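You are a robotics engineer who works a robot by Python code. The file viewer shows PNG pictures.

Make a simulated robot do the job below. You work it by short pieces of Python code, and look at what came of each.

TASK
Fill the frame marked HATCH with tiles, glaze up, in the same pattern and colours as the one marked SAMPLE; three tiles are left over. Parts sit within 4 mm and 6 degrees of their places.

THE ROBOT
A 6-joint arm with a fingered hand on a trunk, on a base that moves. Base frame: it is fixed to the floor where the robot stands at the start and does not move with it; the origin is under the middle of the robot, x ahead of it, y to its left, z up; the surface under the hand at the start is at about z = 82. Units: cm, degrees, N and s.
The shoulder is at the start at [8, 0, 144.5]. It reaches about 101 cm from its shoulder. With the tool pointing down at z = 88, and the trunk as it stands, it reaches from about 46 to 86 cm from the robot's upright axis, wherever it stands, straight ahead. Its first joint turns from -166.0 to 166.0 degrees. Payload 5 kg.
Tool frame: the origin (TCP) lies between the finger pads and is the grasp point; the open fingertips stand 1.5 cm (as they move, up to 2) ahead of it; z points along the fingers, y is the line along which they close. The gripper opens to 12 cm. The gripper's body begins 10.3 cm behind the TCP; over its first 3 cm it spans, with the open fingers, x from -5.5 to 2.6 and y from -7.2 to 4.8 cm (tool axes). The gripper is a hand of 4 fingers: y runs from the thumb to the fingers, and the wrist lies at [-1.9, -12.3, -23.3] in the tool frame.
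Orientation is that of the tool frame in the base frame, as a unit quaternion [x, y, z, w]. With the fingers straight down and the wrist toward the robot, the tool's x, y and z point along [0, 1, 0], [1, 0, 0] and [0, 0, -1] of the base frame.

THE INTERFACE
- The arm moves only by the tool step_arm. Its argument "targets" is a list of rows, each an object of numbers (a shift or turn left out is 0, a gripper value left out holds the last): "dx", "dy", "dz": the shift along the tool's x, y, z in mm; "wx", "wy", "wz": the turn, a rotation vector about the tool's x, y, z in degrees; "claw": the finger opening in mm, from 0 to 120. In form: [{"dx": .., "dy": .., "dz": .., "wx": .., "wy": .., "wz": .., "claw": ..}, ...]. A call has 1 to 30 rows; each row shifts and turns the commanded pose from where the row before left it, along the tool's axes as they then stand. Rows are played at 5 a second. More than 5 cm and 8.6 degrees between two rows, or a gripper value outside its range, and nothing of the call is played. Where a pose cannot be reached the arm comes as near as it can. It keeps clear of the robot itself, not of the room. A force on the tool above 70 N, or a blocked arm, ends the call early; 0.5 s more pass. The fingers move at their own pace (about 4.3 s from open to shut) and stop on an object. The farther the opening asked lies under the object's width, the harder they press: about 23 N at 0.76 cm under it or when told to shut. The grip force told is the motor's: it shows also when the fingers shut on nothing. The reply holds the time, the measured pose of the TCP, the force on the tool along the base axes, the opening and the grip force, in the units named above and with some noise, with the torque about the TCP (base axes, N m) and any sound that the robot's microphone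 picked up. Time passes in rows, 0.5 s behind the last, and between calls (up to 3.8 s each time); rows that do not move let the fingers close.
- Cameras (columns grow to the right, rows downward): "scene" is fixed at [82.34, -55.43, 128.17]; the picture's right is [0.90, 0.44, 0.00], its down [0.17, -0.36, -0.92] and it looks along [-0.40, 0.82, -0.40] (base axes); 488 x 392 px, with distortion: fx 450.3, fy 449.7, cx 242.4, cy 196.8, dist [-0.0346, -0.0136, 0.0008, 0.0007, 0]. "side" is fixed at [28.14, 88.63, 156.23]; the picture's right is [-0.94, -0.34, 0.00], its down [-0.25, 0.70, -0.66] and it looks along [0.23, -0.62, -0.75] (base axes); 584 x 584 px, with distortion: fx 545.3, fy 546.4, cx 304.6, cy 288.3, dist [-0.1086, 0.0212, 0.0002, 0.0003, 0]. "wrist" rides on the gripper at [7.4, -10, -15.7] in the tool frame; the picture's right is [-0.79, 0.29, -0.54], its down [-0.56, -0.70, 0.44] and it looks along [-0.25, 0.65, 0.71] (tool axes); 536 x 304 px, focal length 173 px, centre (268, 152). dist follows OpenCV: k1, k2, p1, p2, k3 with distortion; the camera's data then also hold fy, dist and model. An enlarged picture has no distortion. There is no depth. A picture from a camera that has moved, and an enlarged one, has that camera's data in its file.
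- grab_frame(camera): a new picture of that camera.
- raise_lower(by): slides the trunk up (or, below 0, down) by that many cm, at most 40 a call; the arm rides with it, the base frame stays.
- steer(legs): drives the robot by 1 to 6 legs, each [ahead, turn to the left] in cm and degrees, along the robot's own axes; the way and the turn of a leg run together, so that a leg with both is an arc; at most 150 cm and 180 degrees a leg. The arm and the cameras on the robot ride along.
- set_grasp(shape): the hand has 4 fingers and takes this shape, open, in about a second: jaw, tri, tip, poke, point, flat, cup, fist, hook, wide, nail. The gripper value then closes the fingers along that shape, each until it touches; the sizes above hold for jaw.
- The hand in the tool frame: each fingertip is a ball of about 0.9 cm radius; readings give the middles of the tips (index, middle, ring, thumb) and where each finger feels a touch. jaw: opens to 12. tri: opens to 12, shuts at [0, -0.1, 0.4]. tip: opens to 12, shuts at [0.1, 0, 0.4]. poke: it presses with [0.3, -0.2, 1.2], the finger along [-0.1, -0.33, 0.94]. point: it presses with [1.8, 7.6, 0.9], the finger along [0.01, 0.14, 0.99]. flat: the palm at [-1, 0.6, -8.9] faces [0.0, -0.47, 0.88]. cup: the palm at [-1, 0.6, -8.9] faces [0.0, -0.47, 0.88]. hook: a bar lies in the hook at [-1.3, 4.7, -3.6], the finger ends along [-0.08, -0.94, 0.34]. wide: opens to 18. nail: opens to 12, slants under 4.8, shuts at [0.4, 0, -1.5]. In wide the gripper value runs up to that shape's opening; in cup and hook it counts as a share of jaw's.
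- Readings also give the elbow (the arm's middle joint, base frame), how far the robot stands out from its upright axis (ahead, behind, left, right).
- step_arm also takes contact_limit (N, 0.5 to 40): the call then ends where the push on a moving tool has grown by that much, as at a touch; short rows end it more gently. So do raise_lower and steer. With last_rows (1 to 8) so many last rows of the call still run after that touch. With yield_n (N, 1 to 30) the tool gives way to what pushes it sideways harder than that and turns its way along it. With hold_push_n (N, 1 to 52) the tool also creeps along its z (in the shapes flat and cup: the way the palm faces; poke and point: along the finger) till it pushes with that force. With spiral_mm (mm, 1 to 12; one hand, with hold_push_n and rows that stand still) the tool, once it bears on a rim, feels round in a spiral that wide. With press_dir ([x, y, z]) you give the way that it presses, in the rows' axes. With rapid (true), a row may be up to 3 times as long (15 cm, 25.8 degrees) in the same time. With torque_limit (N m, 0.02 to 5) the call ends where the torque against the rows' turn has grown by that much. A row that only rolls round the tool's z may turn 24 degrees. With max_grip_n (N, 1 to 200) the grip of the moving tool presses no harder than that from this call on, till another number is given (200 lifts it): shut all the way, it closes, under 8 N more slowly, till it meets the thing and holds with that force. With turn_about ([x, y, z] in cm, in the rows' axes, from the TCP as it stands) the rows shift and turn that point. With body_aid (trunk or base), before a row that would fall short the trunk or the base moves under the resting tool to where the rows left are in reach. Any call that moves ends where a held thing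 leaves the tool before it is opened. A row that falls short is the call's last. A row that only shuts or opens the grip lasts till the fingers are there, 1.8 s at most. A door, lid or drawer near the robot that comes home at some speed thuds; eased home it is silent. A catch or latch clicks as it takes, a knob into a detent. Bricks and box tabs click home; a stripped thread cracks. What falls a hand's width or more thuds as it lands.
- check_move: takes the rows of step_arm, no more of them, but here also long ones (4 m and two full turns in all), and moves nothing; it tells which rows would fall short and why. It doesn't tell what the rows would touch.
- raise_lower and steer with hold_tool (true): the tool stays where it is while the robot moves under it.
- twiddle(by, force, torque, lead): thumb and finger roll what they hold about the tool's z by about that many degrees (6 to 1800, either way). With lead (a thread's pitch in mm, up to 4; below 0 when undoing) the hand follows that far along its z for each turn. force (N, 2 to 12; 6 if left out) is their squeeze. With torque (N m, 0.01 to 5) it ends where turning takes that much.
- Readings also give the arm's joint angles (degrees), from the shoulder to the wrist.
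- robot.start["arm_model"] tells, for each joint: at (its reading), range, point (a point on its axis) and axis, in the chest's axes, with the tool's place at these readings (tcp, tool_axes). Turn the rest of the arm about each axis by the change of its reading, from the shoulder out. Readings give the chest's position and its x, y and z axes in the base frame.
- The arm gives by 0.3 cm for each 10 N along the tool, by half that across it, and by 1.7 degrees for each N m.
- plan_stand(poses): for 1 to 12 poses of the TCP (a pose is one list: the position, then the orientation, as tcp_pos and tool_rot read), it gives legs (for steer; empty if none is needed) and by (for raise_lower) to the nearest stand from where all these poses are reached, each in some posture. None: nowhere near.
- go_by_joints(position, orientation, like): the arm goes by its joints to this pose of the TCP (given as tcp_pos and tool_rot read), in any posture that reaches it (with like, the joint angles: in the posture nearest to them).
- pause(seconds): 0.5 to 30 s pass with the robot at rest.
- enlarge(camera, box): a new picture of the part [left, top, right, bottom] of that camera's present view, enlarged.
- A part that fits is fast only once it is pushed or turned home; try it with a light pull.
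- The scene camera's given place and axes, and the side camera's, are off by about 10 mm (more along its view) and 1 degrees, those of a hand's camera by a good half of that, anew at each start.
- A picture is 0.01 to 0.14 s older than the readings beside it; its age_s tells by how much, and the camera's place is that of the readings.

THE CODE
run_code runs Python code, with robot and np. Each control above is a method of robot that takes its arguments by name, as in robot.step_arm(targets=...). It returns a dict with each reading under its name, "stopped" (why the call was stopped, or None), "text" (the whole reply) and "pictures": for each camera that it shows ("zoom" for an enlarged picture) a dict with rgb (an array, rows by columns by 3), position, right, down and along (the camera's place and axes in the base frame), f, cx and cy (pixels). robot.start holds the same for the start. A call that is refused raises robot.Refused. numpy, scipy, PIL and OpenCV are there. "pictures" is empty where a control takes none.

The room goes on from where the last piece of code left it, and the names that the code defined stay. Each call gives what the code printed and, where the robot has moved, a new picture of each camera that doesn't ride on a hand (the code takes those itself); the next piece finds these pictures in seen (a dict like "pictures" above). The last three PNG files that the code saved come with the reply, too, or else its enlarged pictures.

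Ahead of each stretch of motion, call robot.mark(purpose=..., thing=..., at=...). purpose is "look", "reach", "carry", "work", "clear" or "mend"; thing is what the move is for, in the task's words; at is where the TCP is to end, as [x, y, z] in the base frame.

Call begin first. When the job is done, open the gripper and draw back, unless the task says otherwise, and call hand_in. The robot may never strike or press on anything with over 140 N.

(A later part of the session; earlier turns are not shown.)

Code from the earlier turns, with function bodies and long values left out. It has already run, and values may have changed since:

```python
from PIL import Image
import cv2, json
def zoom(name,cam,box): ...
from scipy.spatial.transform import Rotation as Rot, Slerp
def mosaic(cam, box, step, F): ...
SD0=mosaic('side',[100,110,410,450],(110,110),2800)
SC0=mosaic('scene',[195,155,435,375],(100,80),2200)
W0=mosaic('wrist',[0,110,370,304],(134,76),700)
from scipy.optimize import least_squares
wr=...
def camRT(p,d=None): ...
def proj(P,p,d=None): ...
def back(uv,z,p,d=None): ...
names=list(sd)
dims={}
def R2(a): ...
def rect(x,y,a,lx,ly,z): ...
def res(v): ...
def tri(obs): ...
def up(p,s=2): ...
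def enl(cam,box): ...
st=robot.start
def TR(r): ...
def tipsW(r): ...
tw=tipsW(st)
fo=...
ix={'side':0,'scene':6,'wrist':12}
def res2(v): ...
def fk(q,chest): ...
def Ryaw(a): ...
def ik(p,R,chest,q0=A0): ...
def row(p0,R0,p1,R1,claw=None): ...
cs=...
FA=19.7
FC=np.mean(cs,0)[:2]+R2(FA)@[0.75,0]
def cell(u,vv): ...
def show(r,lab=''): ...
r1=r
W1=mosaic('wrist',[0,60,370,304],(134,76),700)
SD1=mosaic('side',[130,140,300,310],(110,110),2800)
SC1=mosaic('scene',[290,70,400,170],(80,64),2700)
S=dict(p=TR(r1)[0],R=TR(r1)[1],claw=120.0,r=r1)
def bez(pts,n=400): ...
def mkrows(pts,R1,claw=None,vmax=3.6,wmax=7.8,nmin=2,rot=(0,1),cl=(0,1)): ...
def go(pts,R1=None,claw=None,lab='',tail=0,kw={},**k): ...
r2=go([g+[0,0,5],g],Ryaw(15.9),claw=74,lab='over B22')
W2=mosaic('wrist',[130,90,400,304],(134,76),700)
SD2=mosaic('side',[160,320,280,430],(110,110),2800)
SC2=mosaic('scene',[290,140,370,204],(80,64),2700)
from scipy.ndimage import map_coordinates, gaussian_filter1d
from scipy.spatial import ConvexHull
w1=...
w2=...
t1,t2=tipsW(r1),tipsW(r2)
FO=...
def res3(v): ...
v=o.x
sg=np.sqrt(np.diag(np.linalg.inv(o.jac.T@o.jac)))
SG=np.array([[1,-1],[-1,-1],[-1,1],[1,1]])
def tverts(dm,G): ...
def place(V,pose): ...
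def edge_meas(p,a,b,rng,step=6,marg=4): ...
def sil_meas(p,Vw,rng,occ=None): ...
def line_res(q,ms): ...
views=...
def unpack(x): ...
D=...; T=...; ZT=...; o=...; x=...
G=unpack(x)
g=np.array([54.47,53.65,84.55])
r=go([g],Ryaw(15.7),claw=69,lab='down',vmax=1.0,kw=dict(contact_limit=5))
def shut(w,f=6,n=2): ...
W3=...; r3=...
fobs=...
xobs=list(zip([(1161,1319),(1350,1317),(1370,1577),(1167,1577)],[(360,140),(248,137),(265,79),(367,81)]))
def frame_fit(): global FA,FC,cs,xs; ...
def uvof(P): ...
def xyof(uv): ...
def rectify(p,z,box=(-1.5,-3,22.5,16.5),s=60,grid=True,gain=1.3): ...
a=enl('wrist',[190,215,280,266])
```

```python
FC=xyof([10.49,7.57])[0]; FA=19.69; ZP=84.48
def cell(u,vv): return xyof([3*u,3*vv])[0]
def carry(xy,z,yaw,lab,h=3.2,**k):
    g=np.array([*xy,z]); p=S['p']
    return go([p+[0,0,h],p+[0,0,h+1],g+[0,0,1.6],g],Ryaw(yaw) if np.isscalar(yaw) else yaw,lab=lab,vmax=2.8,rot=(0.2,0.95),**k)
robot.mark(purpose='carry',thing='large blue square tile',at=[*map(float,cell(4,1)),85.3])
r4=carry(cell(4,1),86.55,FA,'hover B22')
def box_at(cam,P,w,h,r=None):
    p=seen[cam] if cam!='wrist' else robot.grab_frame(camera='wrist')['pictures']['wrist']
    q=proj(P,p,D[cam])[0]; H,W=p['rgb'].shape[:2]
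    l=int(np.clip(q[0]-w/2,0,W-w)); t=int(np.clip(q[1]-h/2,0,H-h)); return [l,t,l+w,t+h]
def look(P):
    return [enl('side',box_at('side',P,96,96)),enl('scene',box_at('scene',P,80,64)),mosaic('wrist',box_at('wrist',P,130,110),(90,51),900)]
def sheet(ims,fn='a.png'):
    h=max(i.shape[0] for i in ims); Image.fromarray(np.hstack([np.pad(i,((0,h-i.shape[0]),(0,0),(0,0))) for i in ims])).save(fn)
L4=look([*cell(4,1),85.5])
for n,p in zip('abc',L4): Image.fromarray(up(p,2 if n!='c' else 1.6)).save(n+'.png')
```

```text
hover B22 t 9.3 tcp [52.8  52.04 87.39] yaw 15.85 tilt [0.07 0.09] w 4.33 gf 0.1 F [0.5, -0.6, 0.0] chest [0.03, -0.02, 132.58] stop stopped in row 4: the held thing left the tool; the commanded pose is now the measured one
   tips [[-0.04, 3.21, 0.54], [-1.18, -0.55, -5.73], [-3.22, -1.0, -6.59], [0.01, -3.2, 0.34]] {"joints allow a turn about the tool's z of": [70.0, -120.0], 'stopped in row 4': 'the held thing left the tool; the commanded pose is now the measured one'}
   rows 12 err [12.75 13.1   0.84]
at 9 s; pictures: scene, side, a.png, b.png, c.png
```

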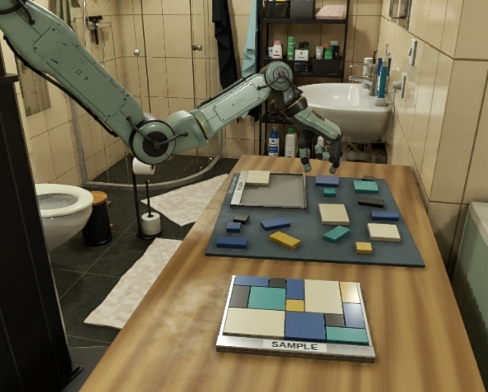

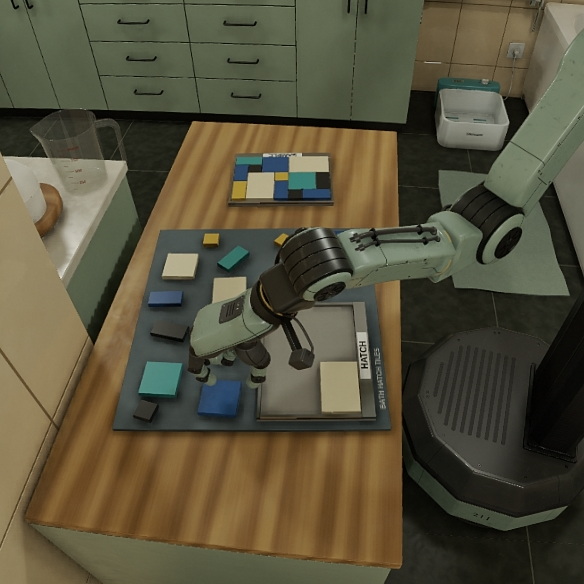

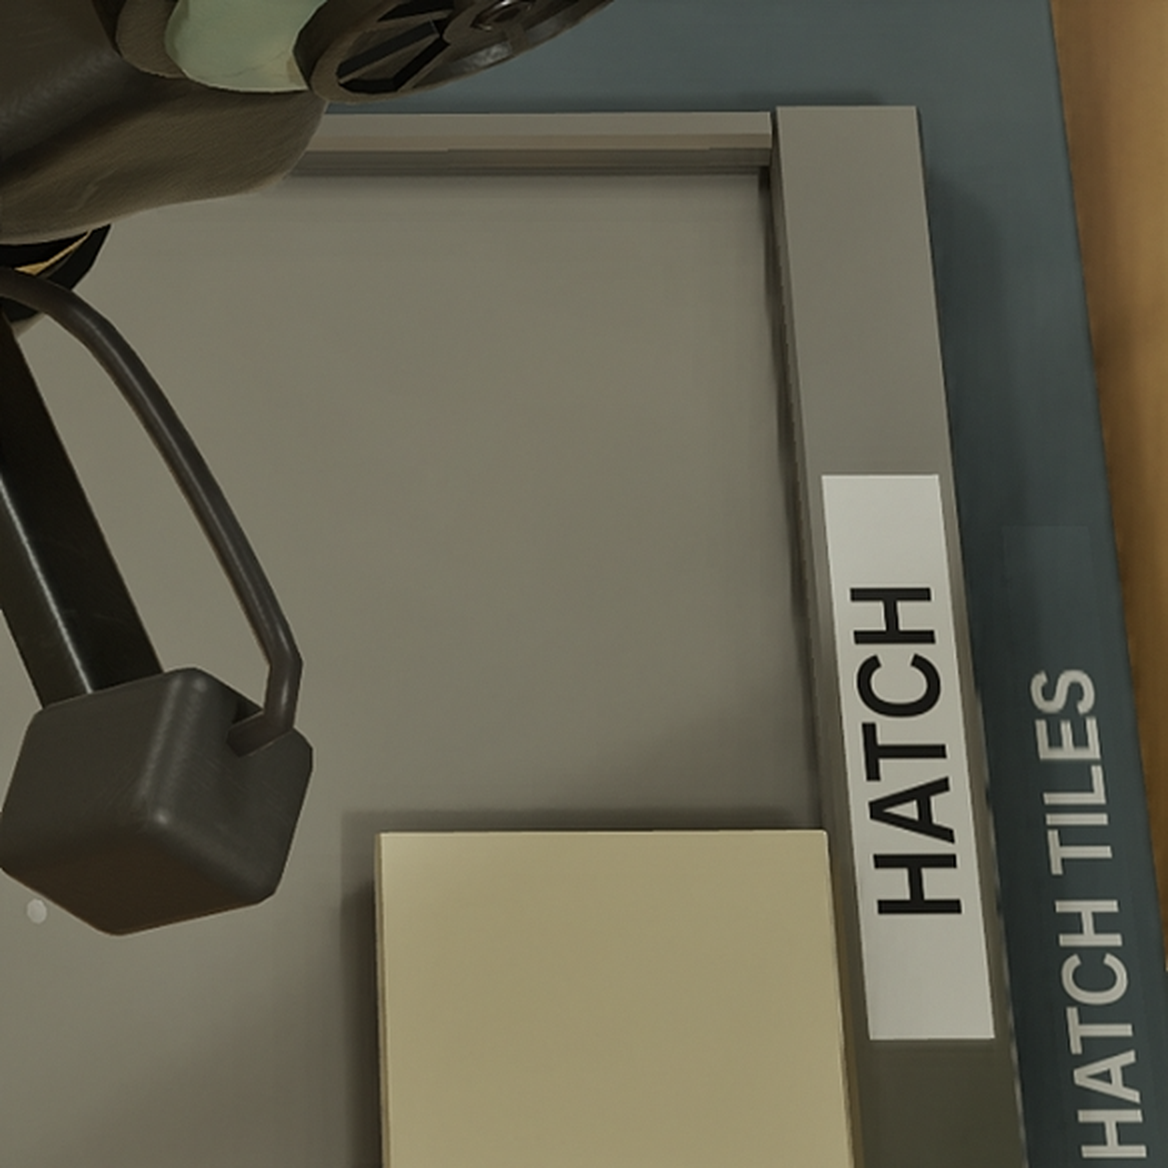

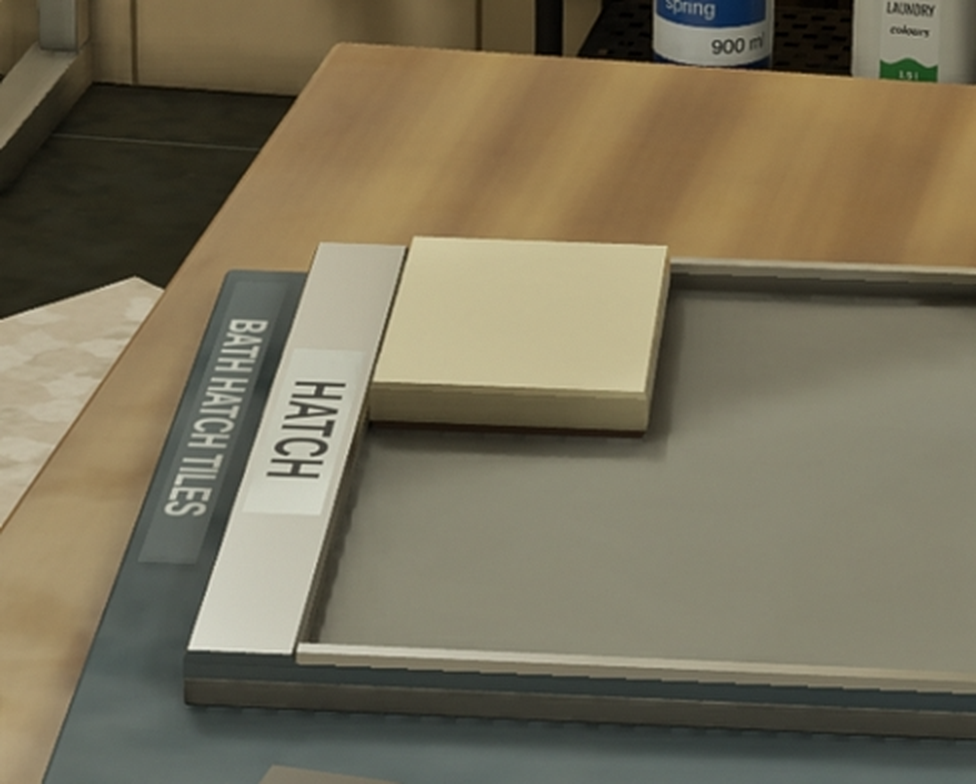

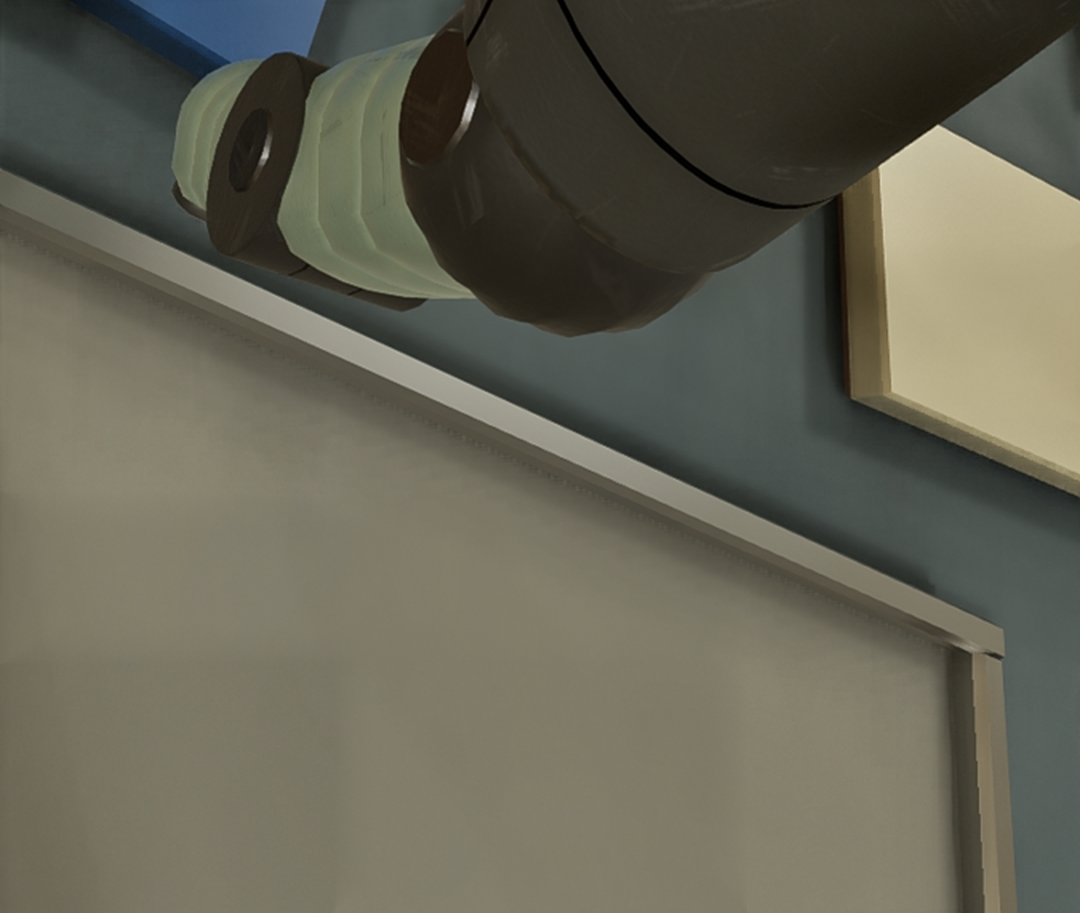

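```python
G.update(p=3.003,g=0.125,c=0.05,hs=0.88)
def occl(p,r):
    # rough mask of the hand: capsules along thumb, index and the curled fingers
    t,R=TR(r); ft=np.array(r['fingertips']); i,th=ft[0],ft[3]
    caps=[(i,[0.3,i[1]*.55+2.6,-1.4],1.05),([0.3,i[1]*.55+2.6,-1.4],[0.6,i[1]*.4+3.7,-4],1.3),(th,[0,th[1]*.7-1.8,-2],1.2),([0,th[1]*.7-1.8,-2],[0,th[1]*.35-3.2,-6.5],1.45),([0,th[1]*.35-3.2,-6.5],[0,-2.5,-11],2.1),([-1.2,0,-3.7],[-1.2,3,-2.6],1.3),([-3.3,-.5,-4.5],[-3.3,2.5,-3.2],1.3),([-1,-2,-12],[-1,3,-9],3.6)]
    B=np.vstack([np.linspace(a,b,8) for a,b,_ in caps])@R.T+t; rr=np.repeat([c[2] for c in caps],8)
    d=p.get('d',D[p['cam']]); Rc,tc=camRT(p,d); q=proj(B,p,d); rp=rr*p['f']/((B-tc)@Rc[:,2])
    return lambda m:(np.linalg.norm(m[:,None]-q[None],axis=2)<rp).any(1)
def fit_tile(ps,dm,pose,r=None,sig=(.5,.5,.02,5,.01,.01),rngs=(9,5,3),fn='a.png',crop=2.2):
    V=tverts(dm,G); pose0=np.r_[pose,0,0][:6].astype(float); pose=pose0.copy()
    for rg in rngs:
        ms=[sil_meas(p,place(V,pose),rg,occl(p,r) if r else None) for p in ps]
        f=lambda y:np.concatenate([line_res(proj(place(V,y),p,p.get('d',D[p['cam']])),m) for p,m in zip(ps,ms)])
        def ff(y):
            e=f(y)/0.8; return np.r_[np.sign(e)*np.sqrt(np.log1p(e*e) if rg<6 else 2*(np.sqrt(1+e*e)-1)),(y-pose0)/sig]
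        pose=least_squares(ff,pose,x_scale=[.1,.1,.1,1,1,1]).x
    e=f(pose); print('fit',pose,'uv',uvof(pose)[0],'n',len(e),'inl',(abs(e)<1.2).mean().round(2))
    if fn: sheet([overlay(p,place(V,pose),m,crop) for p,m in zip(ps,ms)],fn)
    return pose
def overlay(p,Vw,ms=(),crop=2.2,size=640):
    q=proj(Vw,p,p.get('d',D[p['cam']])); c=q.mean(0); h=max(np.ptp(q,axis=0).max()*crop/2*.75,90); s=size/(2*h)
    M=np.array([[s,0,size/2-s*c[0]],[0,s,size/2-s*c[1]]]); im=cv2.warpAffine(p['rgb'],M,(size,size),flags=cv2.INTER_CUBIC); im=(255*(im/255.)**.7).astype(np.uint8)
    tq=lambda a:(np.atleast_2d(a)@M[:,:2].T+M[:,2]).round().astype(int)
    for a in tq(q): cv2.drawMarker(im,tuple(map(int,a)),(255,0,0),cv2.MARKER_CROSS,9,1)
    for _,_,m in ms:
        for a in tq(m): cv2.circle(im,tuple(map(int,a)),1,(255,0,255),-1)
    return im
L=look([*T['B22'][:2],ZT])
pb=fit_tile(L[:2],(2,2),[*T['B22'][:2],ZT,T['B22'][2]],S['r'])
pw=fit_tile(L[2:],(2,2),[*T['B22'][:2],ZT,T['B22'][2]],S['r'],fn='b.png')
```

```text
fit [54.37 53.56 83.92 15.48  0.   -0.  ] uv [ 3.06 21.41] n 186 inl 0.99
fit [54.67 53.62 83.93 15.67  0.    0.  ] uv [ 3.1  21.72] n 45 inl 1.0
at 9 s; pictures: a.png, b.png
```

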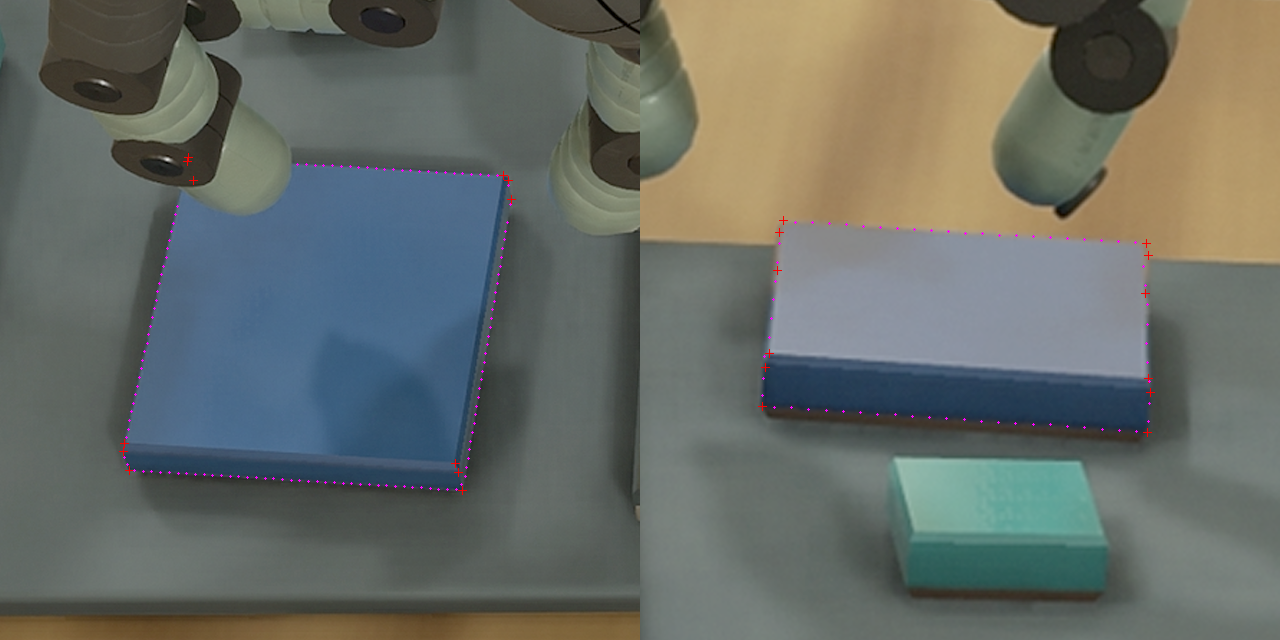

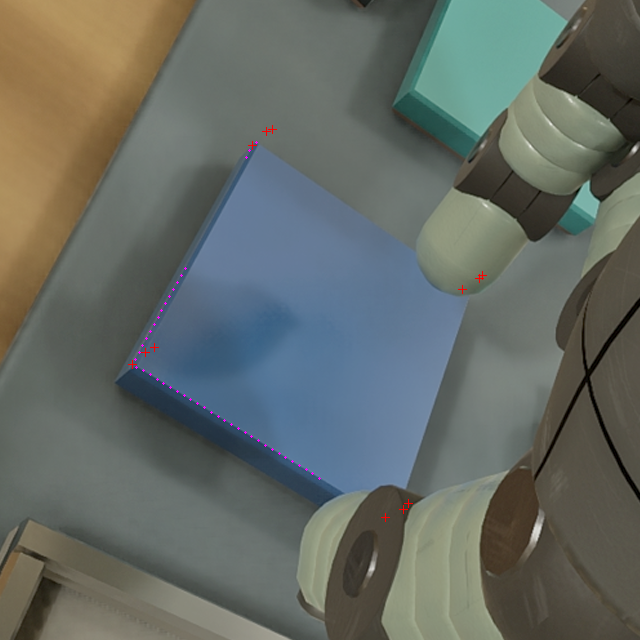

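```python
for k in range(3):
    rr=robot.grab_frame(camera='wrist'); print(rr['text'][:300].replace('\n',' | '),rr['pictures']['wrist']['position'],rr['pictures']['wrist']['age_s'])
for W,r in ((W0,st),(W1,r1),(W2,r2),(W3,r3),(L[2],r4)):
    t,R=TR(r); Rc,tc=camRT(W); pf,Rf,_=fk(r['joint angles'],np.array(r['chest position']))
    print(R.T@(tc-t),Rot.from_matrix(R.T@Rc).as_rotvec(degrees=True),pf-t)
```

```text
taken [ 41.07  56.48 103.14] 0.029
taken [ 41.07  56.48 103.14] 0.029
taken [ 41.07  56.48 103.14] 0.029
[  7.43  -9.86 -15.88] [-34.84  48.03 140.58] [ 0.17 -0.07  0.06]
[  7.57 -10.01 -15.81] [-34.75  48.01 140.6 ] [-0.01 -0.21  0.07]
[  7.47  -9.81 -15.9 ] [-34.88  48.09 140.65] [ 0.1  -0.07  0.09]
[  7.55  -9.86 -15.74] [-34.91  48.08 140.65] [ 0.1  -0.11  0.07]
[  7.49 -10.05 -15.76] [-34.63  48.03 140.54] [ 0.04 -0.12 -0.  ]
at 9 s; pictures: none, as the robot has not moved
```

```python
g=np.array([54.38,53.57,84.28])
robot.mark(purpose='mend',thing='large blue square tile',at=g.tolist())
r=robot.pause(seconds=0.5); show(r,'rest'); S['p'],S['R']=TR(r); S['r']=r
print(robot.check_move(targets=[{'dx':0}])['text'],tipsW(r))
```

```text
rest t 9.8 tcp [52.8  52.03 87.39] yaw 15.85 tilt [0. 0.] w 4.43 gf 0.0 F [0.0, -0.2, 0.9] chest [0.02, -0.03, 132.58] stop None
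   tips [[-0.04, 3.21, 0.54], [-1.11, -0.58, -5.54], [-3.22, -1.0, -6.59], [0.01, -3.2, 0.34]] {'mean force': [0.0, 0.14, -0.03]}
every row is in reach
fingertips at the last pose, as now bent (base frame): [[55.9, 52.8, 86.9], [52.7, 50.8, 93.0], [52.9, 48.5, 93.9], [49.8, 51.1, 87.1]] [[55.9  52.87 86.85]
 [52.55 50.8  92.93]
 [52.72 48.66 93.98]
 [49.72 51.17 87.05]]
at 10 s; pictures: scene, side
```

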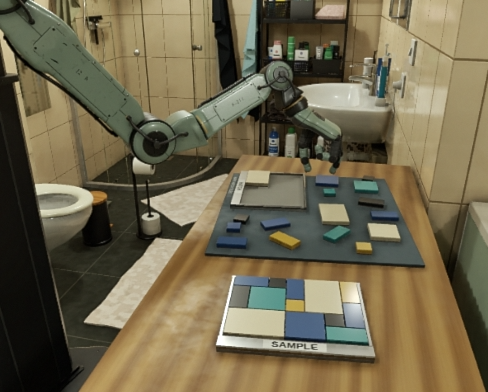

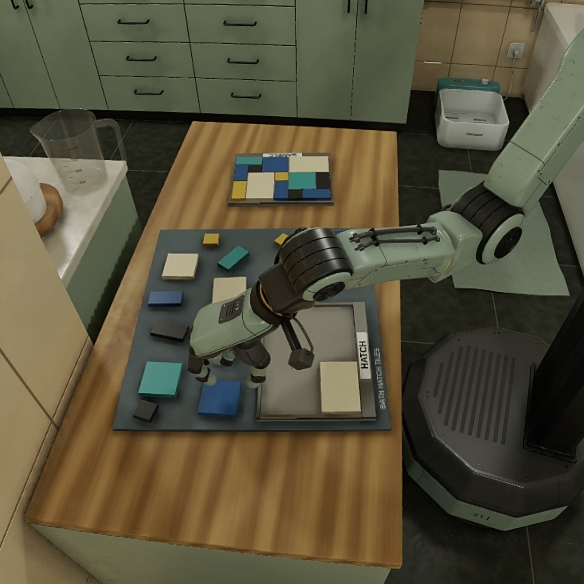

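```python
r4b=r; W4=mosaic('wrist',[190,130,350,304],(134,76),700)
r=go([g+[0,0,2.6],g+[0,0,1.5]],Ryaw(15.5),claw=68,lab='over',vmax=0.9)
r=go([g],lab='down',vmax=0.6,kw=dict(contact_limit=4))
if not r['stopped']:
    r5=shut(40,8)
    L5=look([*g[:2],ZT]); pb=fit_tile(L5[:2],(2,2),pb,S['r'])
```

```text
over t 11.2 tcp [54.38 53.43 85.82] yaw 15.94 tilt [-0.07 -0.09] w 6.54 gf 0.1 F [-0.7, 0.6, -0.3] chest [0.0, -0.04, 132.58] stop None
   tips [[0.03, 4.23, 0.38], [-1.21, -0.37, -5.63], [-3.22, -1.0, -6.59], [-0.06, -4.36, 0.24]] {"joints allow a turn about the tool's z of": [60.0, -110.0]}
   rows 5 err [ 0.   -0.14  0.04]
down t 12.5 tcp [54.43 53.61 84.29] yaw 15.27 tilt [ 0.09 -0.07] w 6.55 gf 0.2 F [0.6, 0.3, 0.3] chest [-0.01, -0.05, 132.58] stop None
   tips [[0.03, 4.23, 0.38], [-1.21, -0.37, -5.63], [-3.22, -1.0, -6.59], [-0.06, -4.36, 0.24]] {'touch': [[0.43, 4.74, 1.49], None, None, None], "joints allow a turn about the tool's z of": [60.0, -100.0]}
   rows 4 err [0.05 0.04 0.01]
shut t 14.2 tcp [54.5  53.48 84.43] yaw 15.27 tilt [ 0.09 -0.07] w 5.27 gf 8.1 F [1.2, 0.7, 1.8] chest [-0.01, -0.05, 132.58] stop None
   tips [[-0.06, 3.68, 0.47], [-1.07, -0.43, -6.73], [-3.35, -0.67, -7.59], [-0.01, -3.62, 0.44]] {'mean force': [0.35, 0.13, 1.53], 'touch': [[0.01, 3.09, 0.53], None, None, [-0.01, -2.9, 0.58]], "joints allow a turn about the tool's z of": [60.0, -100.0]}
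fit [54.39 53.56 83.93 15.47  0.   -0.  ] uv [ 3.07 21.43] n 129 inl 0.98
at 14 s; pictures: scene, side, a.png
```

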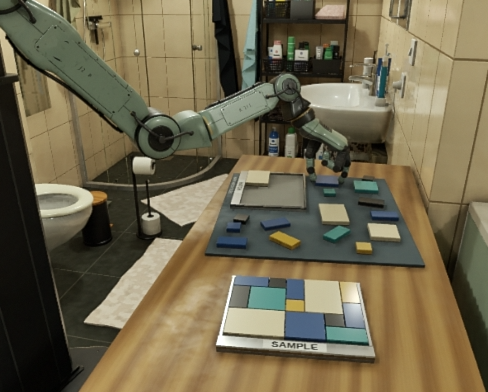

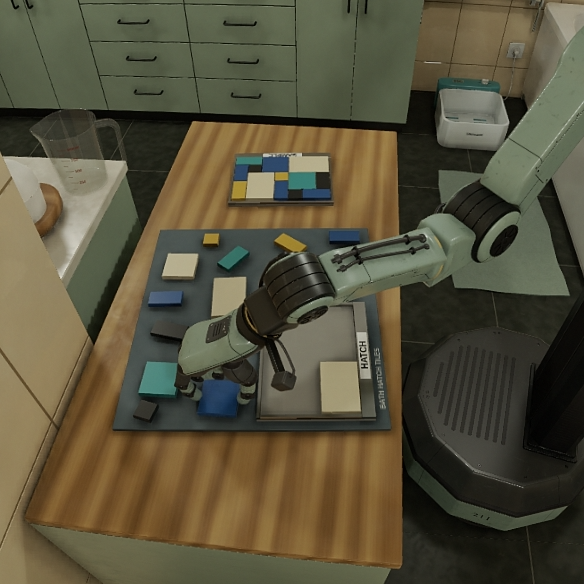

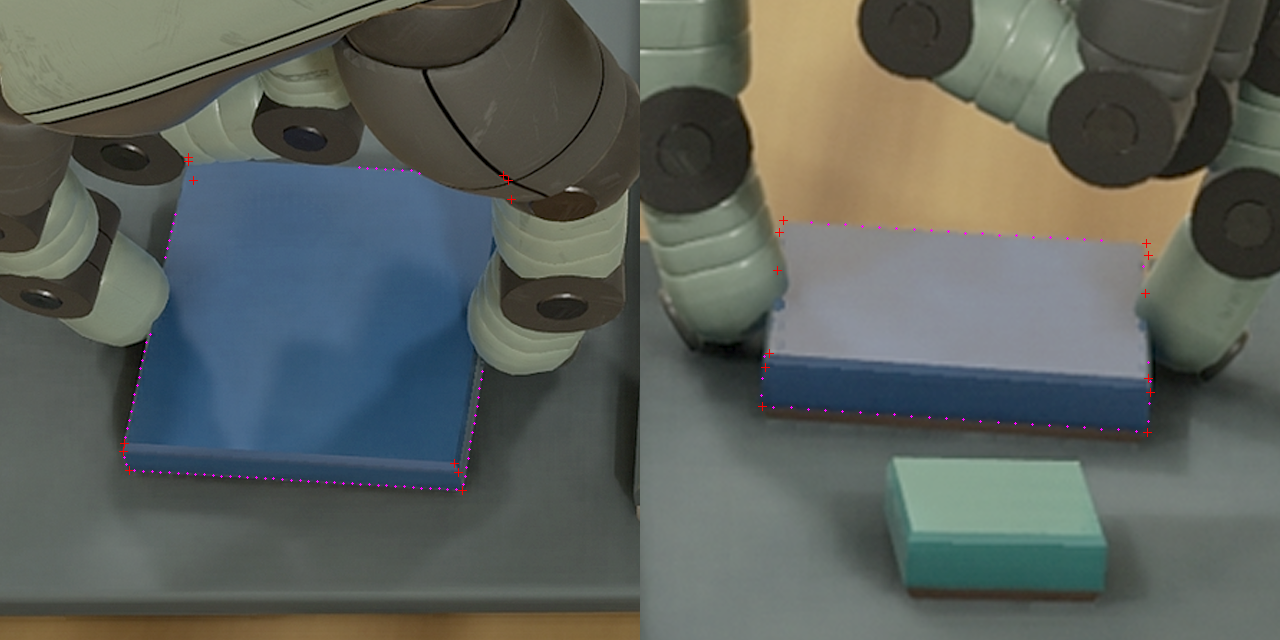

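```python
robot.mark(purpose='carry',thing='large blue square tile',at=[*map(float,cell(4,1)),85.6])
r6=carry(cell(4,1),86.3,FA,'hover B22')
if not r6['stopped']:
    L6=look([*cell(4,1),85.5]); ph=fit_tile(L6[:2],(2,2),[*cell(4,1),85.85,FA],r6,sig=(.5,.5,.2,5,3,3))
    Image.fromarray(up(L6[2],1.6)).save('c.png')
```

```text
hover B22 t 17.1 tcp [40.08 38.8  86.26] yaw 19.54 tilt [0. 0.] w 5.23 gf 8.6 F [-0.9, 0.9, -0.6] chest [0.03, -0.02, 132.58] stop None
   tips [[-0.05, 3.57, 0.5], [-1.11, -0.21, -7.02], [-3.41, -0.49, -7.68], [-0.01, -3.62, 0.44]] {'touch': [[-0.01, 2.98, 0.68], None, None, [-0.05, -2.92, 0.69]], "joints allow a turn about the tool's z of": [40.0, -110.0]}
   rows 12 err [ 0.03 -0.14 -0.04]
fit [40.07 38.88 85.74 19.94 -0.86 -0.06] uv [12.06  3.  ] n 135 inl 0.96
at 17 s; pictures: scene, side, a.png, c.png
```

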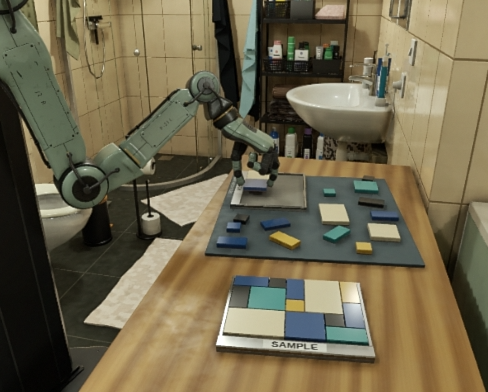

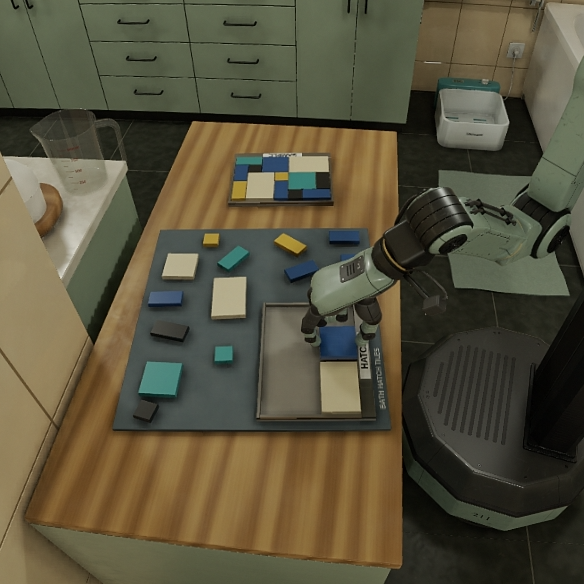

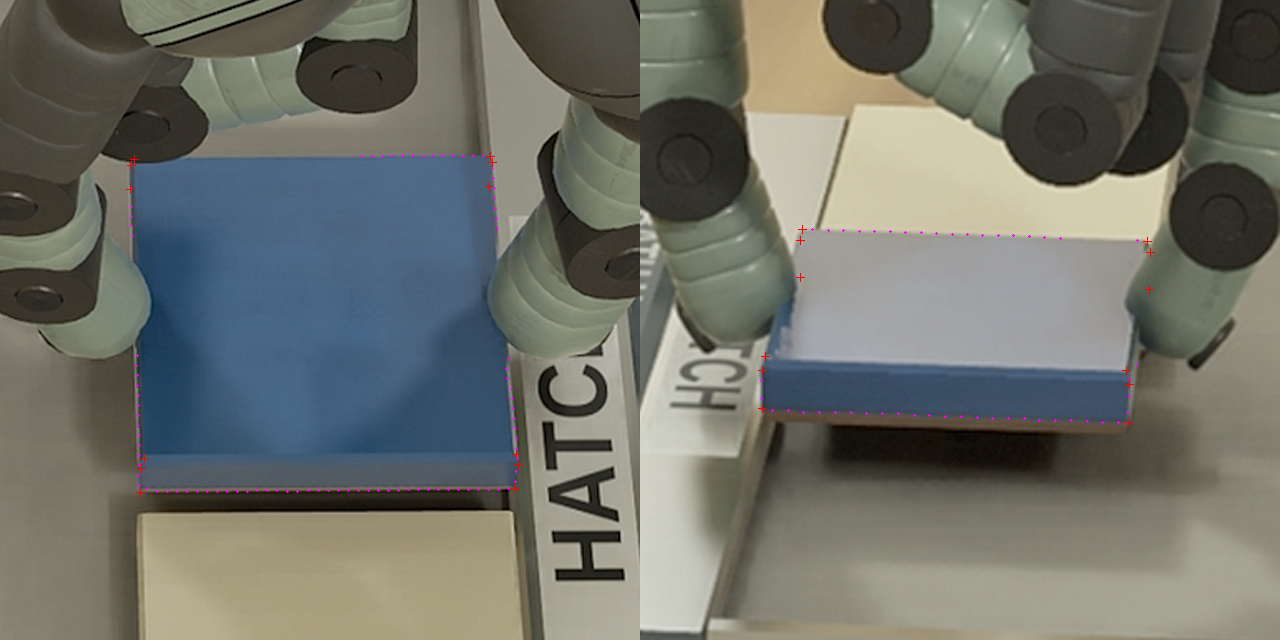

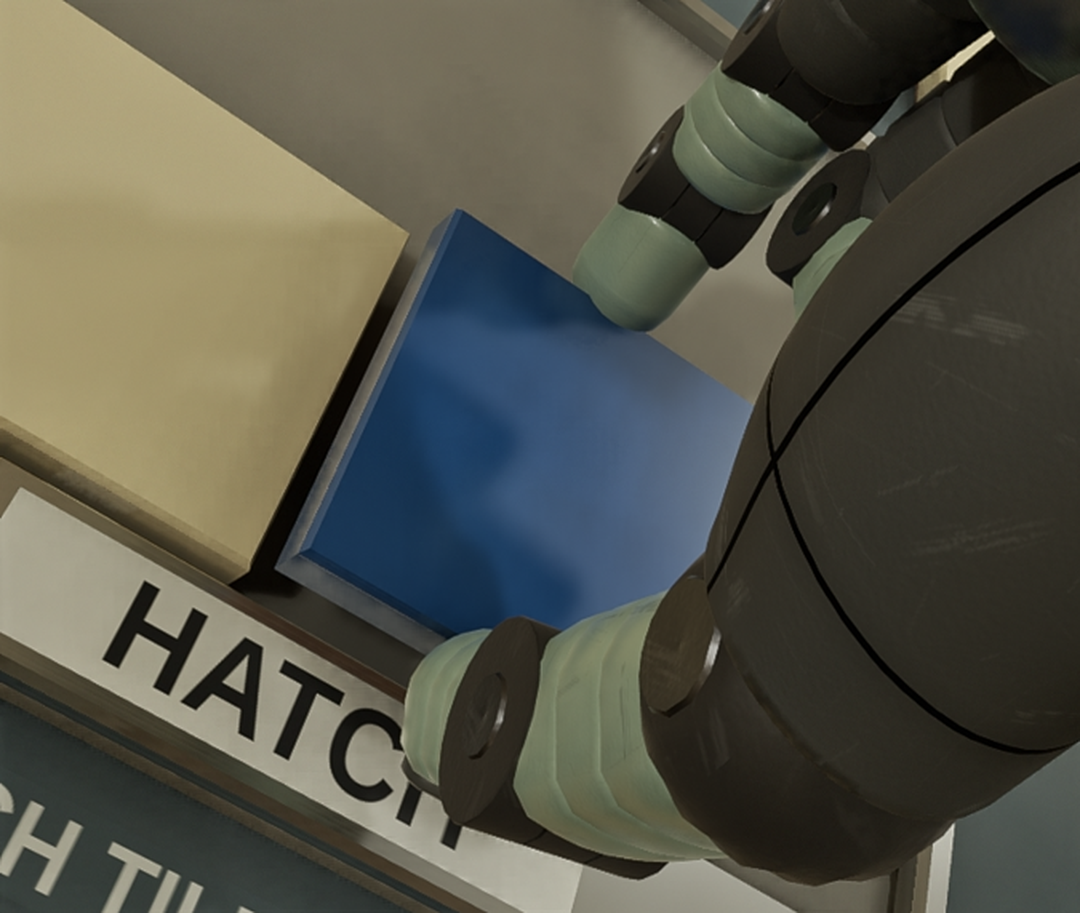

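```python
px=fit_tile([SD0,SC0],(2,3),[*cell(1.5,1),ZP,FA],None,sig=(.5,.5,.2,5,.01,.01),rngs=(4,3),fn='b.png')
def lower(ph,uvt,ztop,yaw=None,lab='lower'):
    d=np.r_[xyof(uvt)[0]-ph[:2],ztop-ph[2]]; dy=(FA if yaw is None else yaw)-ph[3]
    R1=Rot.from_euler('z',dy,degrees=True).as_matrix()@S['R']; g=S['p']+d
    print('corr',d,round(dy,2))
    return go([S['p']+d*[1,1,.3],g],R1,lab=lab,vmax=0.35,kw=dict(contact_limit=4))
def release(w,n=1):
    r=robot.step_arm(targets=[{'claw':float(w)}]+[{'dx':0.0}]*n); S['claw']=w; S['r']=r; show(r,'open'); return r
r=lower(ph,[12.02,3.02],85.05)
L=look([*cell(4,1),85]); ph2=fit_tile(L[:2],(2,2),[*cell(4,1),85.05,FA],r,sig=(.5,.5,.2,5,3,3),rngs=(5,3))
```

```text
fit [37.56 45.97 84.54 19.6   0.    0.  ] uv [4.54 3.03] n 204 inl 1.0
corr [ 0.    0.05 -0.69] -0.25
lower t 17.9 tcp [40.14 38.87 85.58] yaw 19.54 tilt [0. 0.] w 5.23 gf 8.2 F [0.4, 0.4, -1.7] chest [0.01, -0.04, 132.58] stop None
   tips [[-0.05, 3.57, 0.5], [-1.11, -0.21, -7.02], [-3.41, -0.49, -7.68], [-0.01, -3.62, 0.44]] {'touch': [[-0.03, 3.06, 0.58], None, None, [0.02, -2.9, 0.67]], "joints allow a turn about the tool's z of": [40.0, -110.0]}
   rows 2 err [ 0.09 -0.12 -0.03]
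fit [40.06 38.87 85.11 19.69 -0.6  -0.23] uv [12.07  2.99] n 130 inl 0.94
at 18 s; pictures: scene, side, b.png, a.png
```

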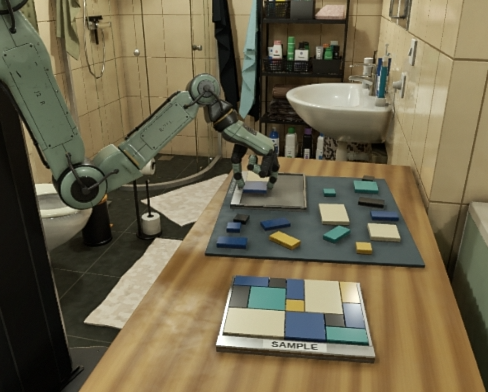

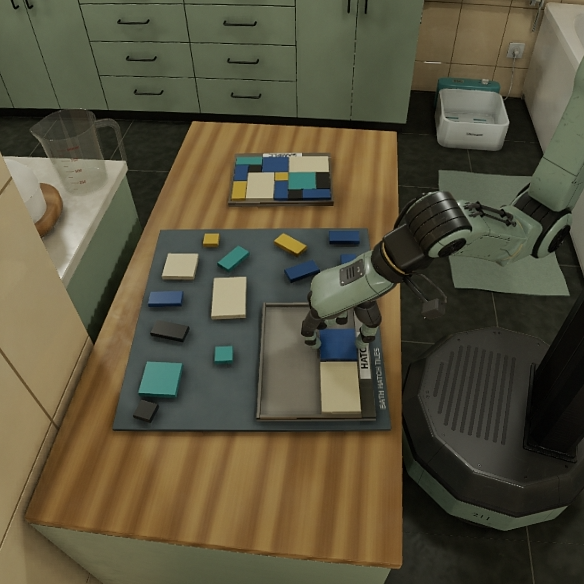

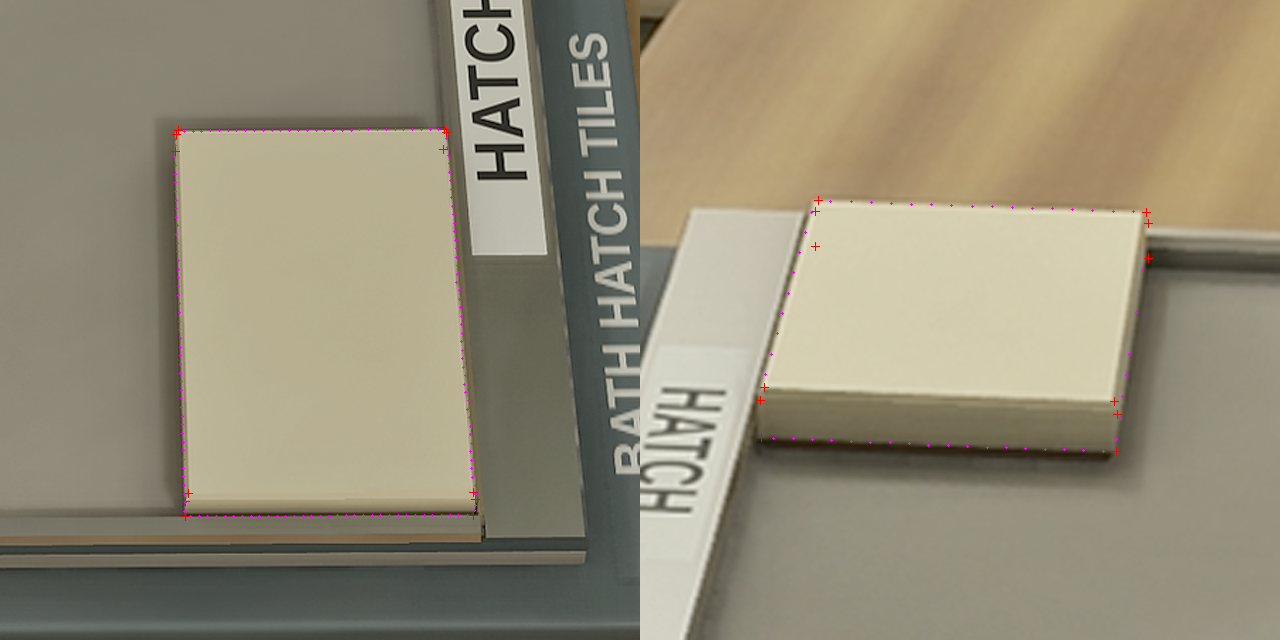

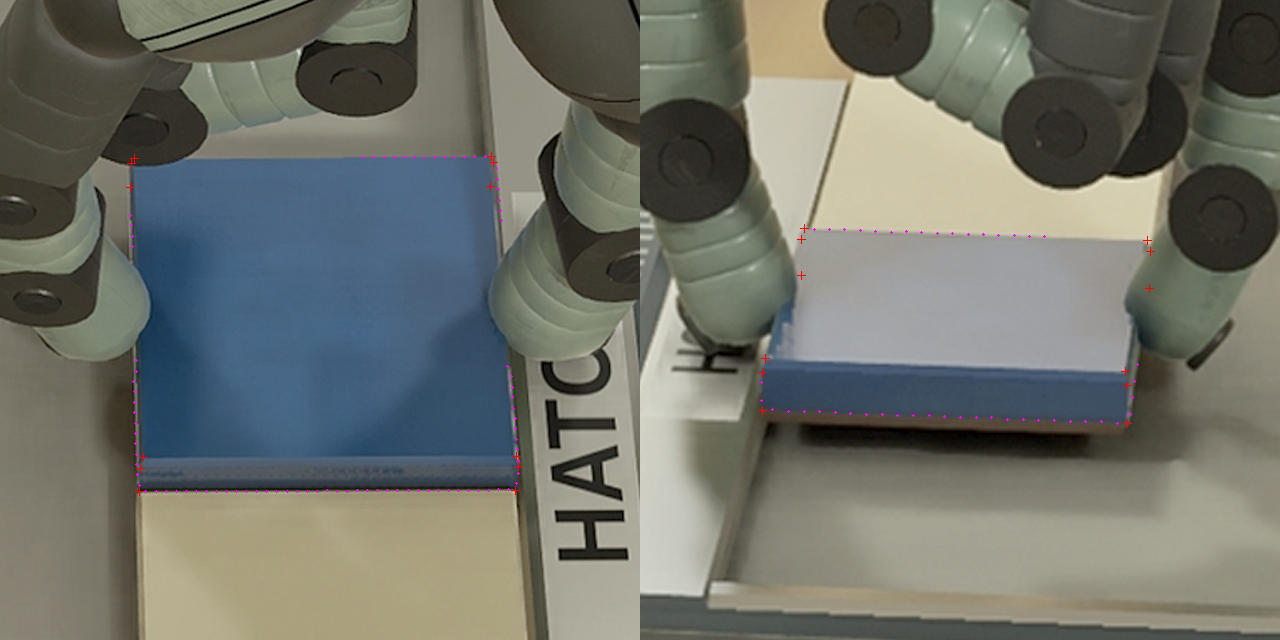

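```python
ZP=84.54
robot.mark(purpose='clear',thing='large blue square tile',at=S['p'].tolist())
r=release(64)
L=look([*cell(4,1),85]); PL={}; PL['B22']=fit_tile(L[:2],(2,2),[*cell(4,1),ZP,FA],r,sig=(.5,.5,.2,5,3,3),rngs=(5,3))
```

```text
open t 19.4 tcp [40.15 38.88 85.55] yaw 19.54 tilt [0. 0.] w 6.42 gf 0.0 F [-0.6, 0.4, -0.7] chest [0.0, -0.05, 132.58] stop None
   tips [[-0.08, 4.16, 0.42], [-1.16, -0.38, -5.55], [-3.31, -0.86, -6.57], [-0.03, -4.16, 0.38]] {'mean force': [-0.06, -0.07, -0.2], "joints allow a turn about the tool's z of": [40.0, -110.0]}
fit [40.03 38.84 84.59 19.65  1.13  0.  ] uv [12.08  2.95] n 143 inl 0.85
at 19 s; pictures: scene, side, a.png
```

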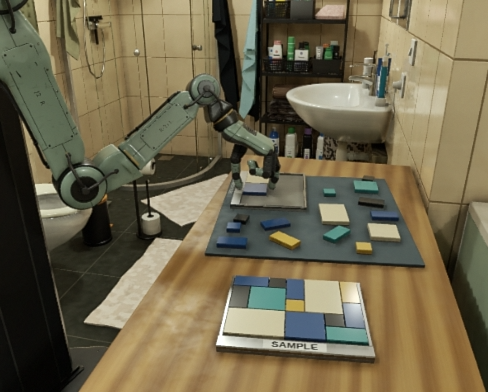

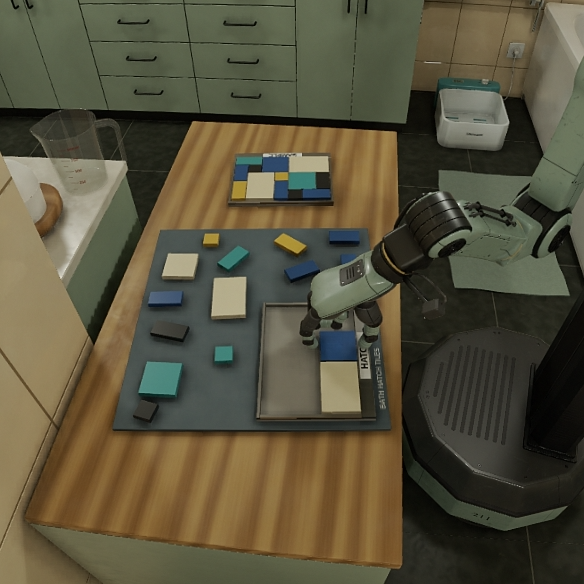

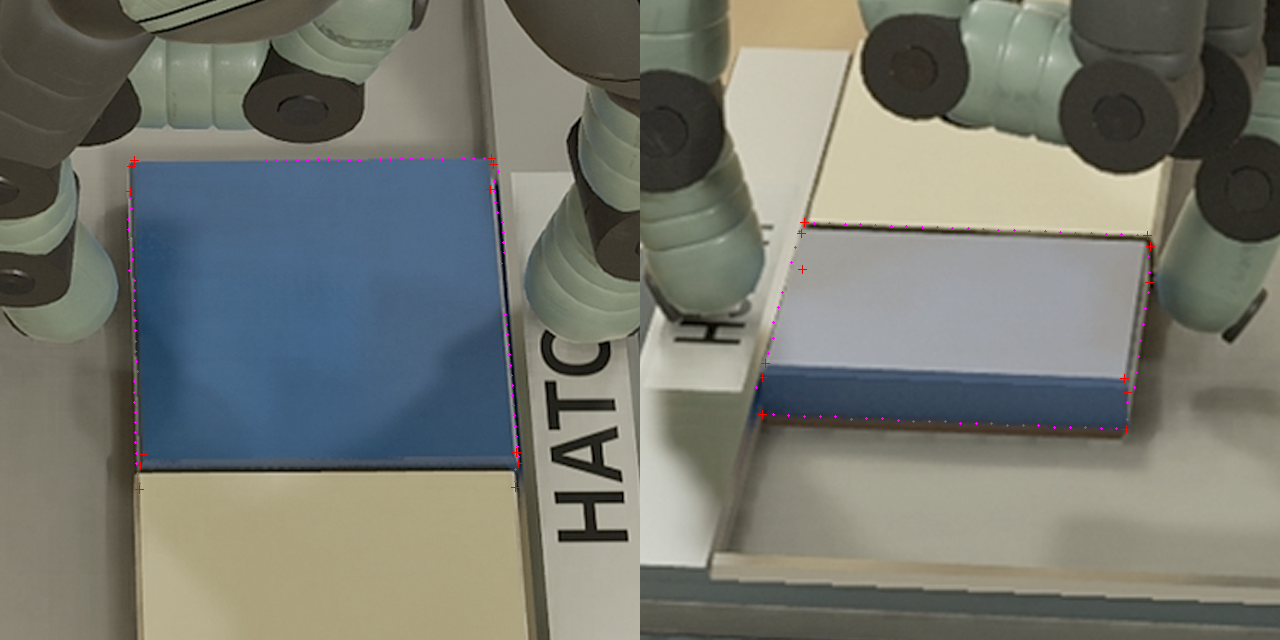

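```python
def reach(n,yaw,claw,thing,z=86.0,R1=None,**k):
    g=np.array([*T[n][:2],z]); p=S['p']
    robot.mark(purpose='reach',thing=thing,at=[*map(float,g[:2]),84.4])
    return go([p+[0,0,3],p+[0,0,3.5],g+[0,0,3],g],Ryaw(yaw) if R1 is None else R1,claw=claw,lab='over '+n,rot=(0.12,0.97),cl=(0.25,1),**k)
r7=reach('T12',-18.1,42,'long teal tile')
L7=look([*T['T12'][:2],84.5]); W7=mosaic('wrist',[100,90,370,304],(134,76),700)
def tipov(p,r,s=2):
    im=up(p,s).copy(); d=p.get('d',D[p['cam']]); Rc,tc=camRT(p,d); tw=tipsW(r)
    for i,rad in ((0,.87),(3,.98)):
        q=(proj(tw[i],p,d)[0]+.5)*s-.5; rp=rad*p['f']/((tw[i]-tc)@Rc[:,2])*s
        cv2.circle(im,tuple(int(round(a*8)) for a in q),int(rp*8),(255,0,0),1,cv2.LINE_AA,3); print(p['cam'],i,q,round(rp,1))
    return im
sheet([tipov(L7[0],r7,1.5),tipov(L7[1],r7,2)],'b.png'); Image.fromarray(W7['rgb']).save('c.png')
pt=fit_tile(L7[:2],dims['T12'],[*T['T12'][:2],ZT,T['T12'][2]],r7,fn=None)
```

```text
over T12 t 22.2 tcp [64.81 25.43 85.91] yaw -18.14 tilt [0. 0.] w 4.23 gf 0.1 F [0.9, -0.2, 0.7] chest [0.0, -0.03, 132.58] stop None
   tips [[0.01, 2.98, 0.46], [-1.04, -0.44, -5.46], [-3.35, -0.81, -6.52], [-0.04, -3.12, 0.29]] {"joints allow a turn about the tool's z of": [60.0, -160.0]}
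   rows 12 err [ 0.1  -0.13 -0.09]
side 0 [337.09 349.98] 41.8
side 3 [557.21 469.13] 48.3
scene 0 [662.82 412.46] 52.5
scene 3 [355.13 288.38] 56.8
fit [ 64.71  25.55  83.94 -18.18  -0.    -0.  ] uv [32.91 21.71] n 110 inl 1.0
at 22 s; pictures: scene, side, b.png, c.png
```

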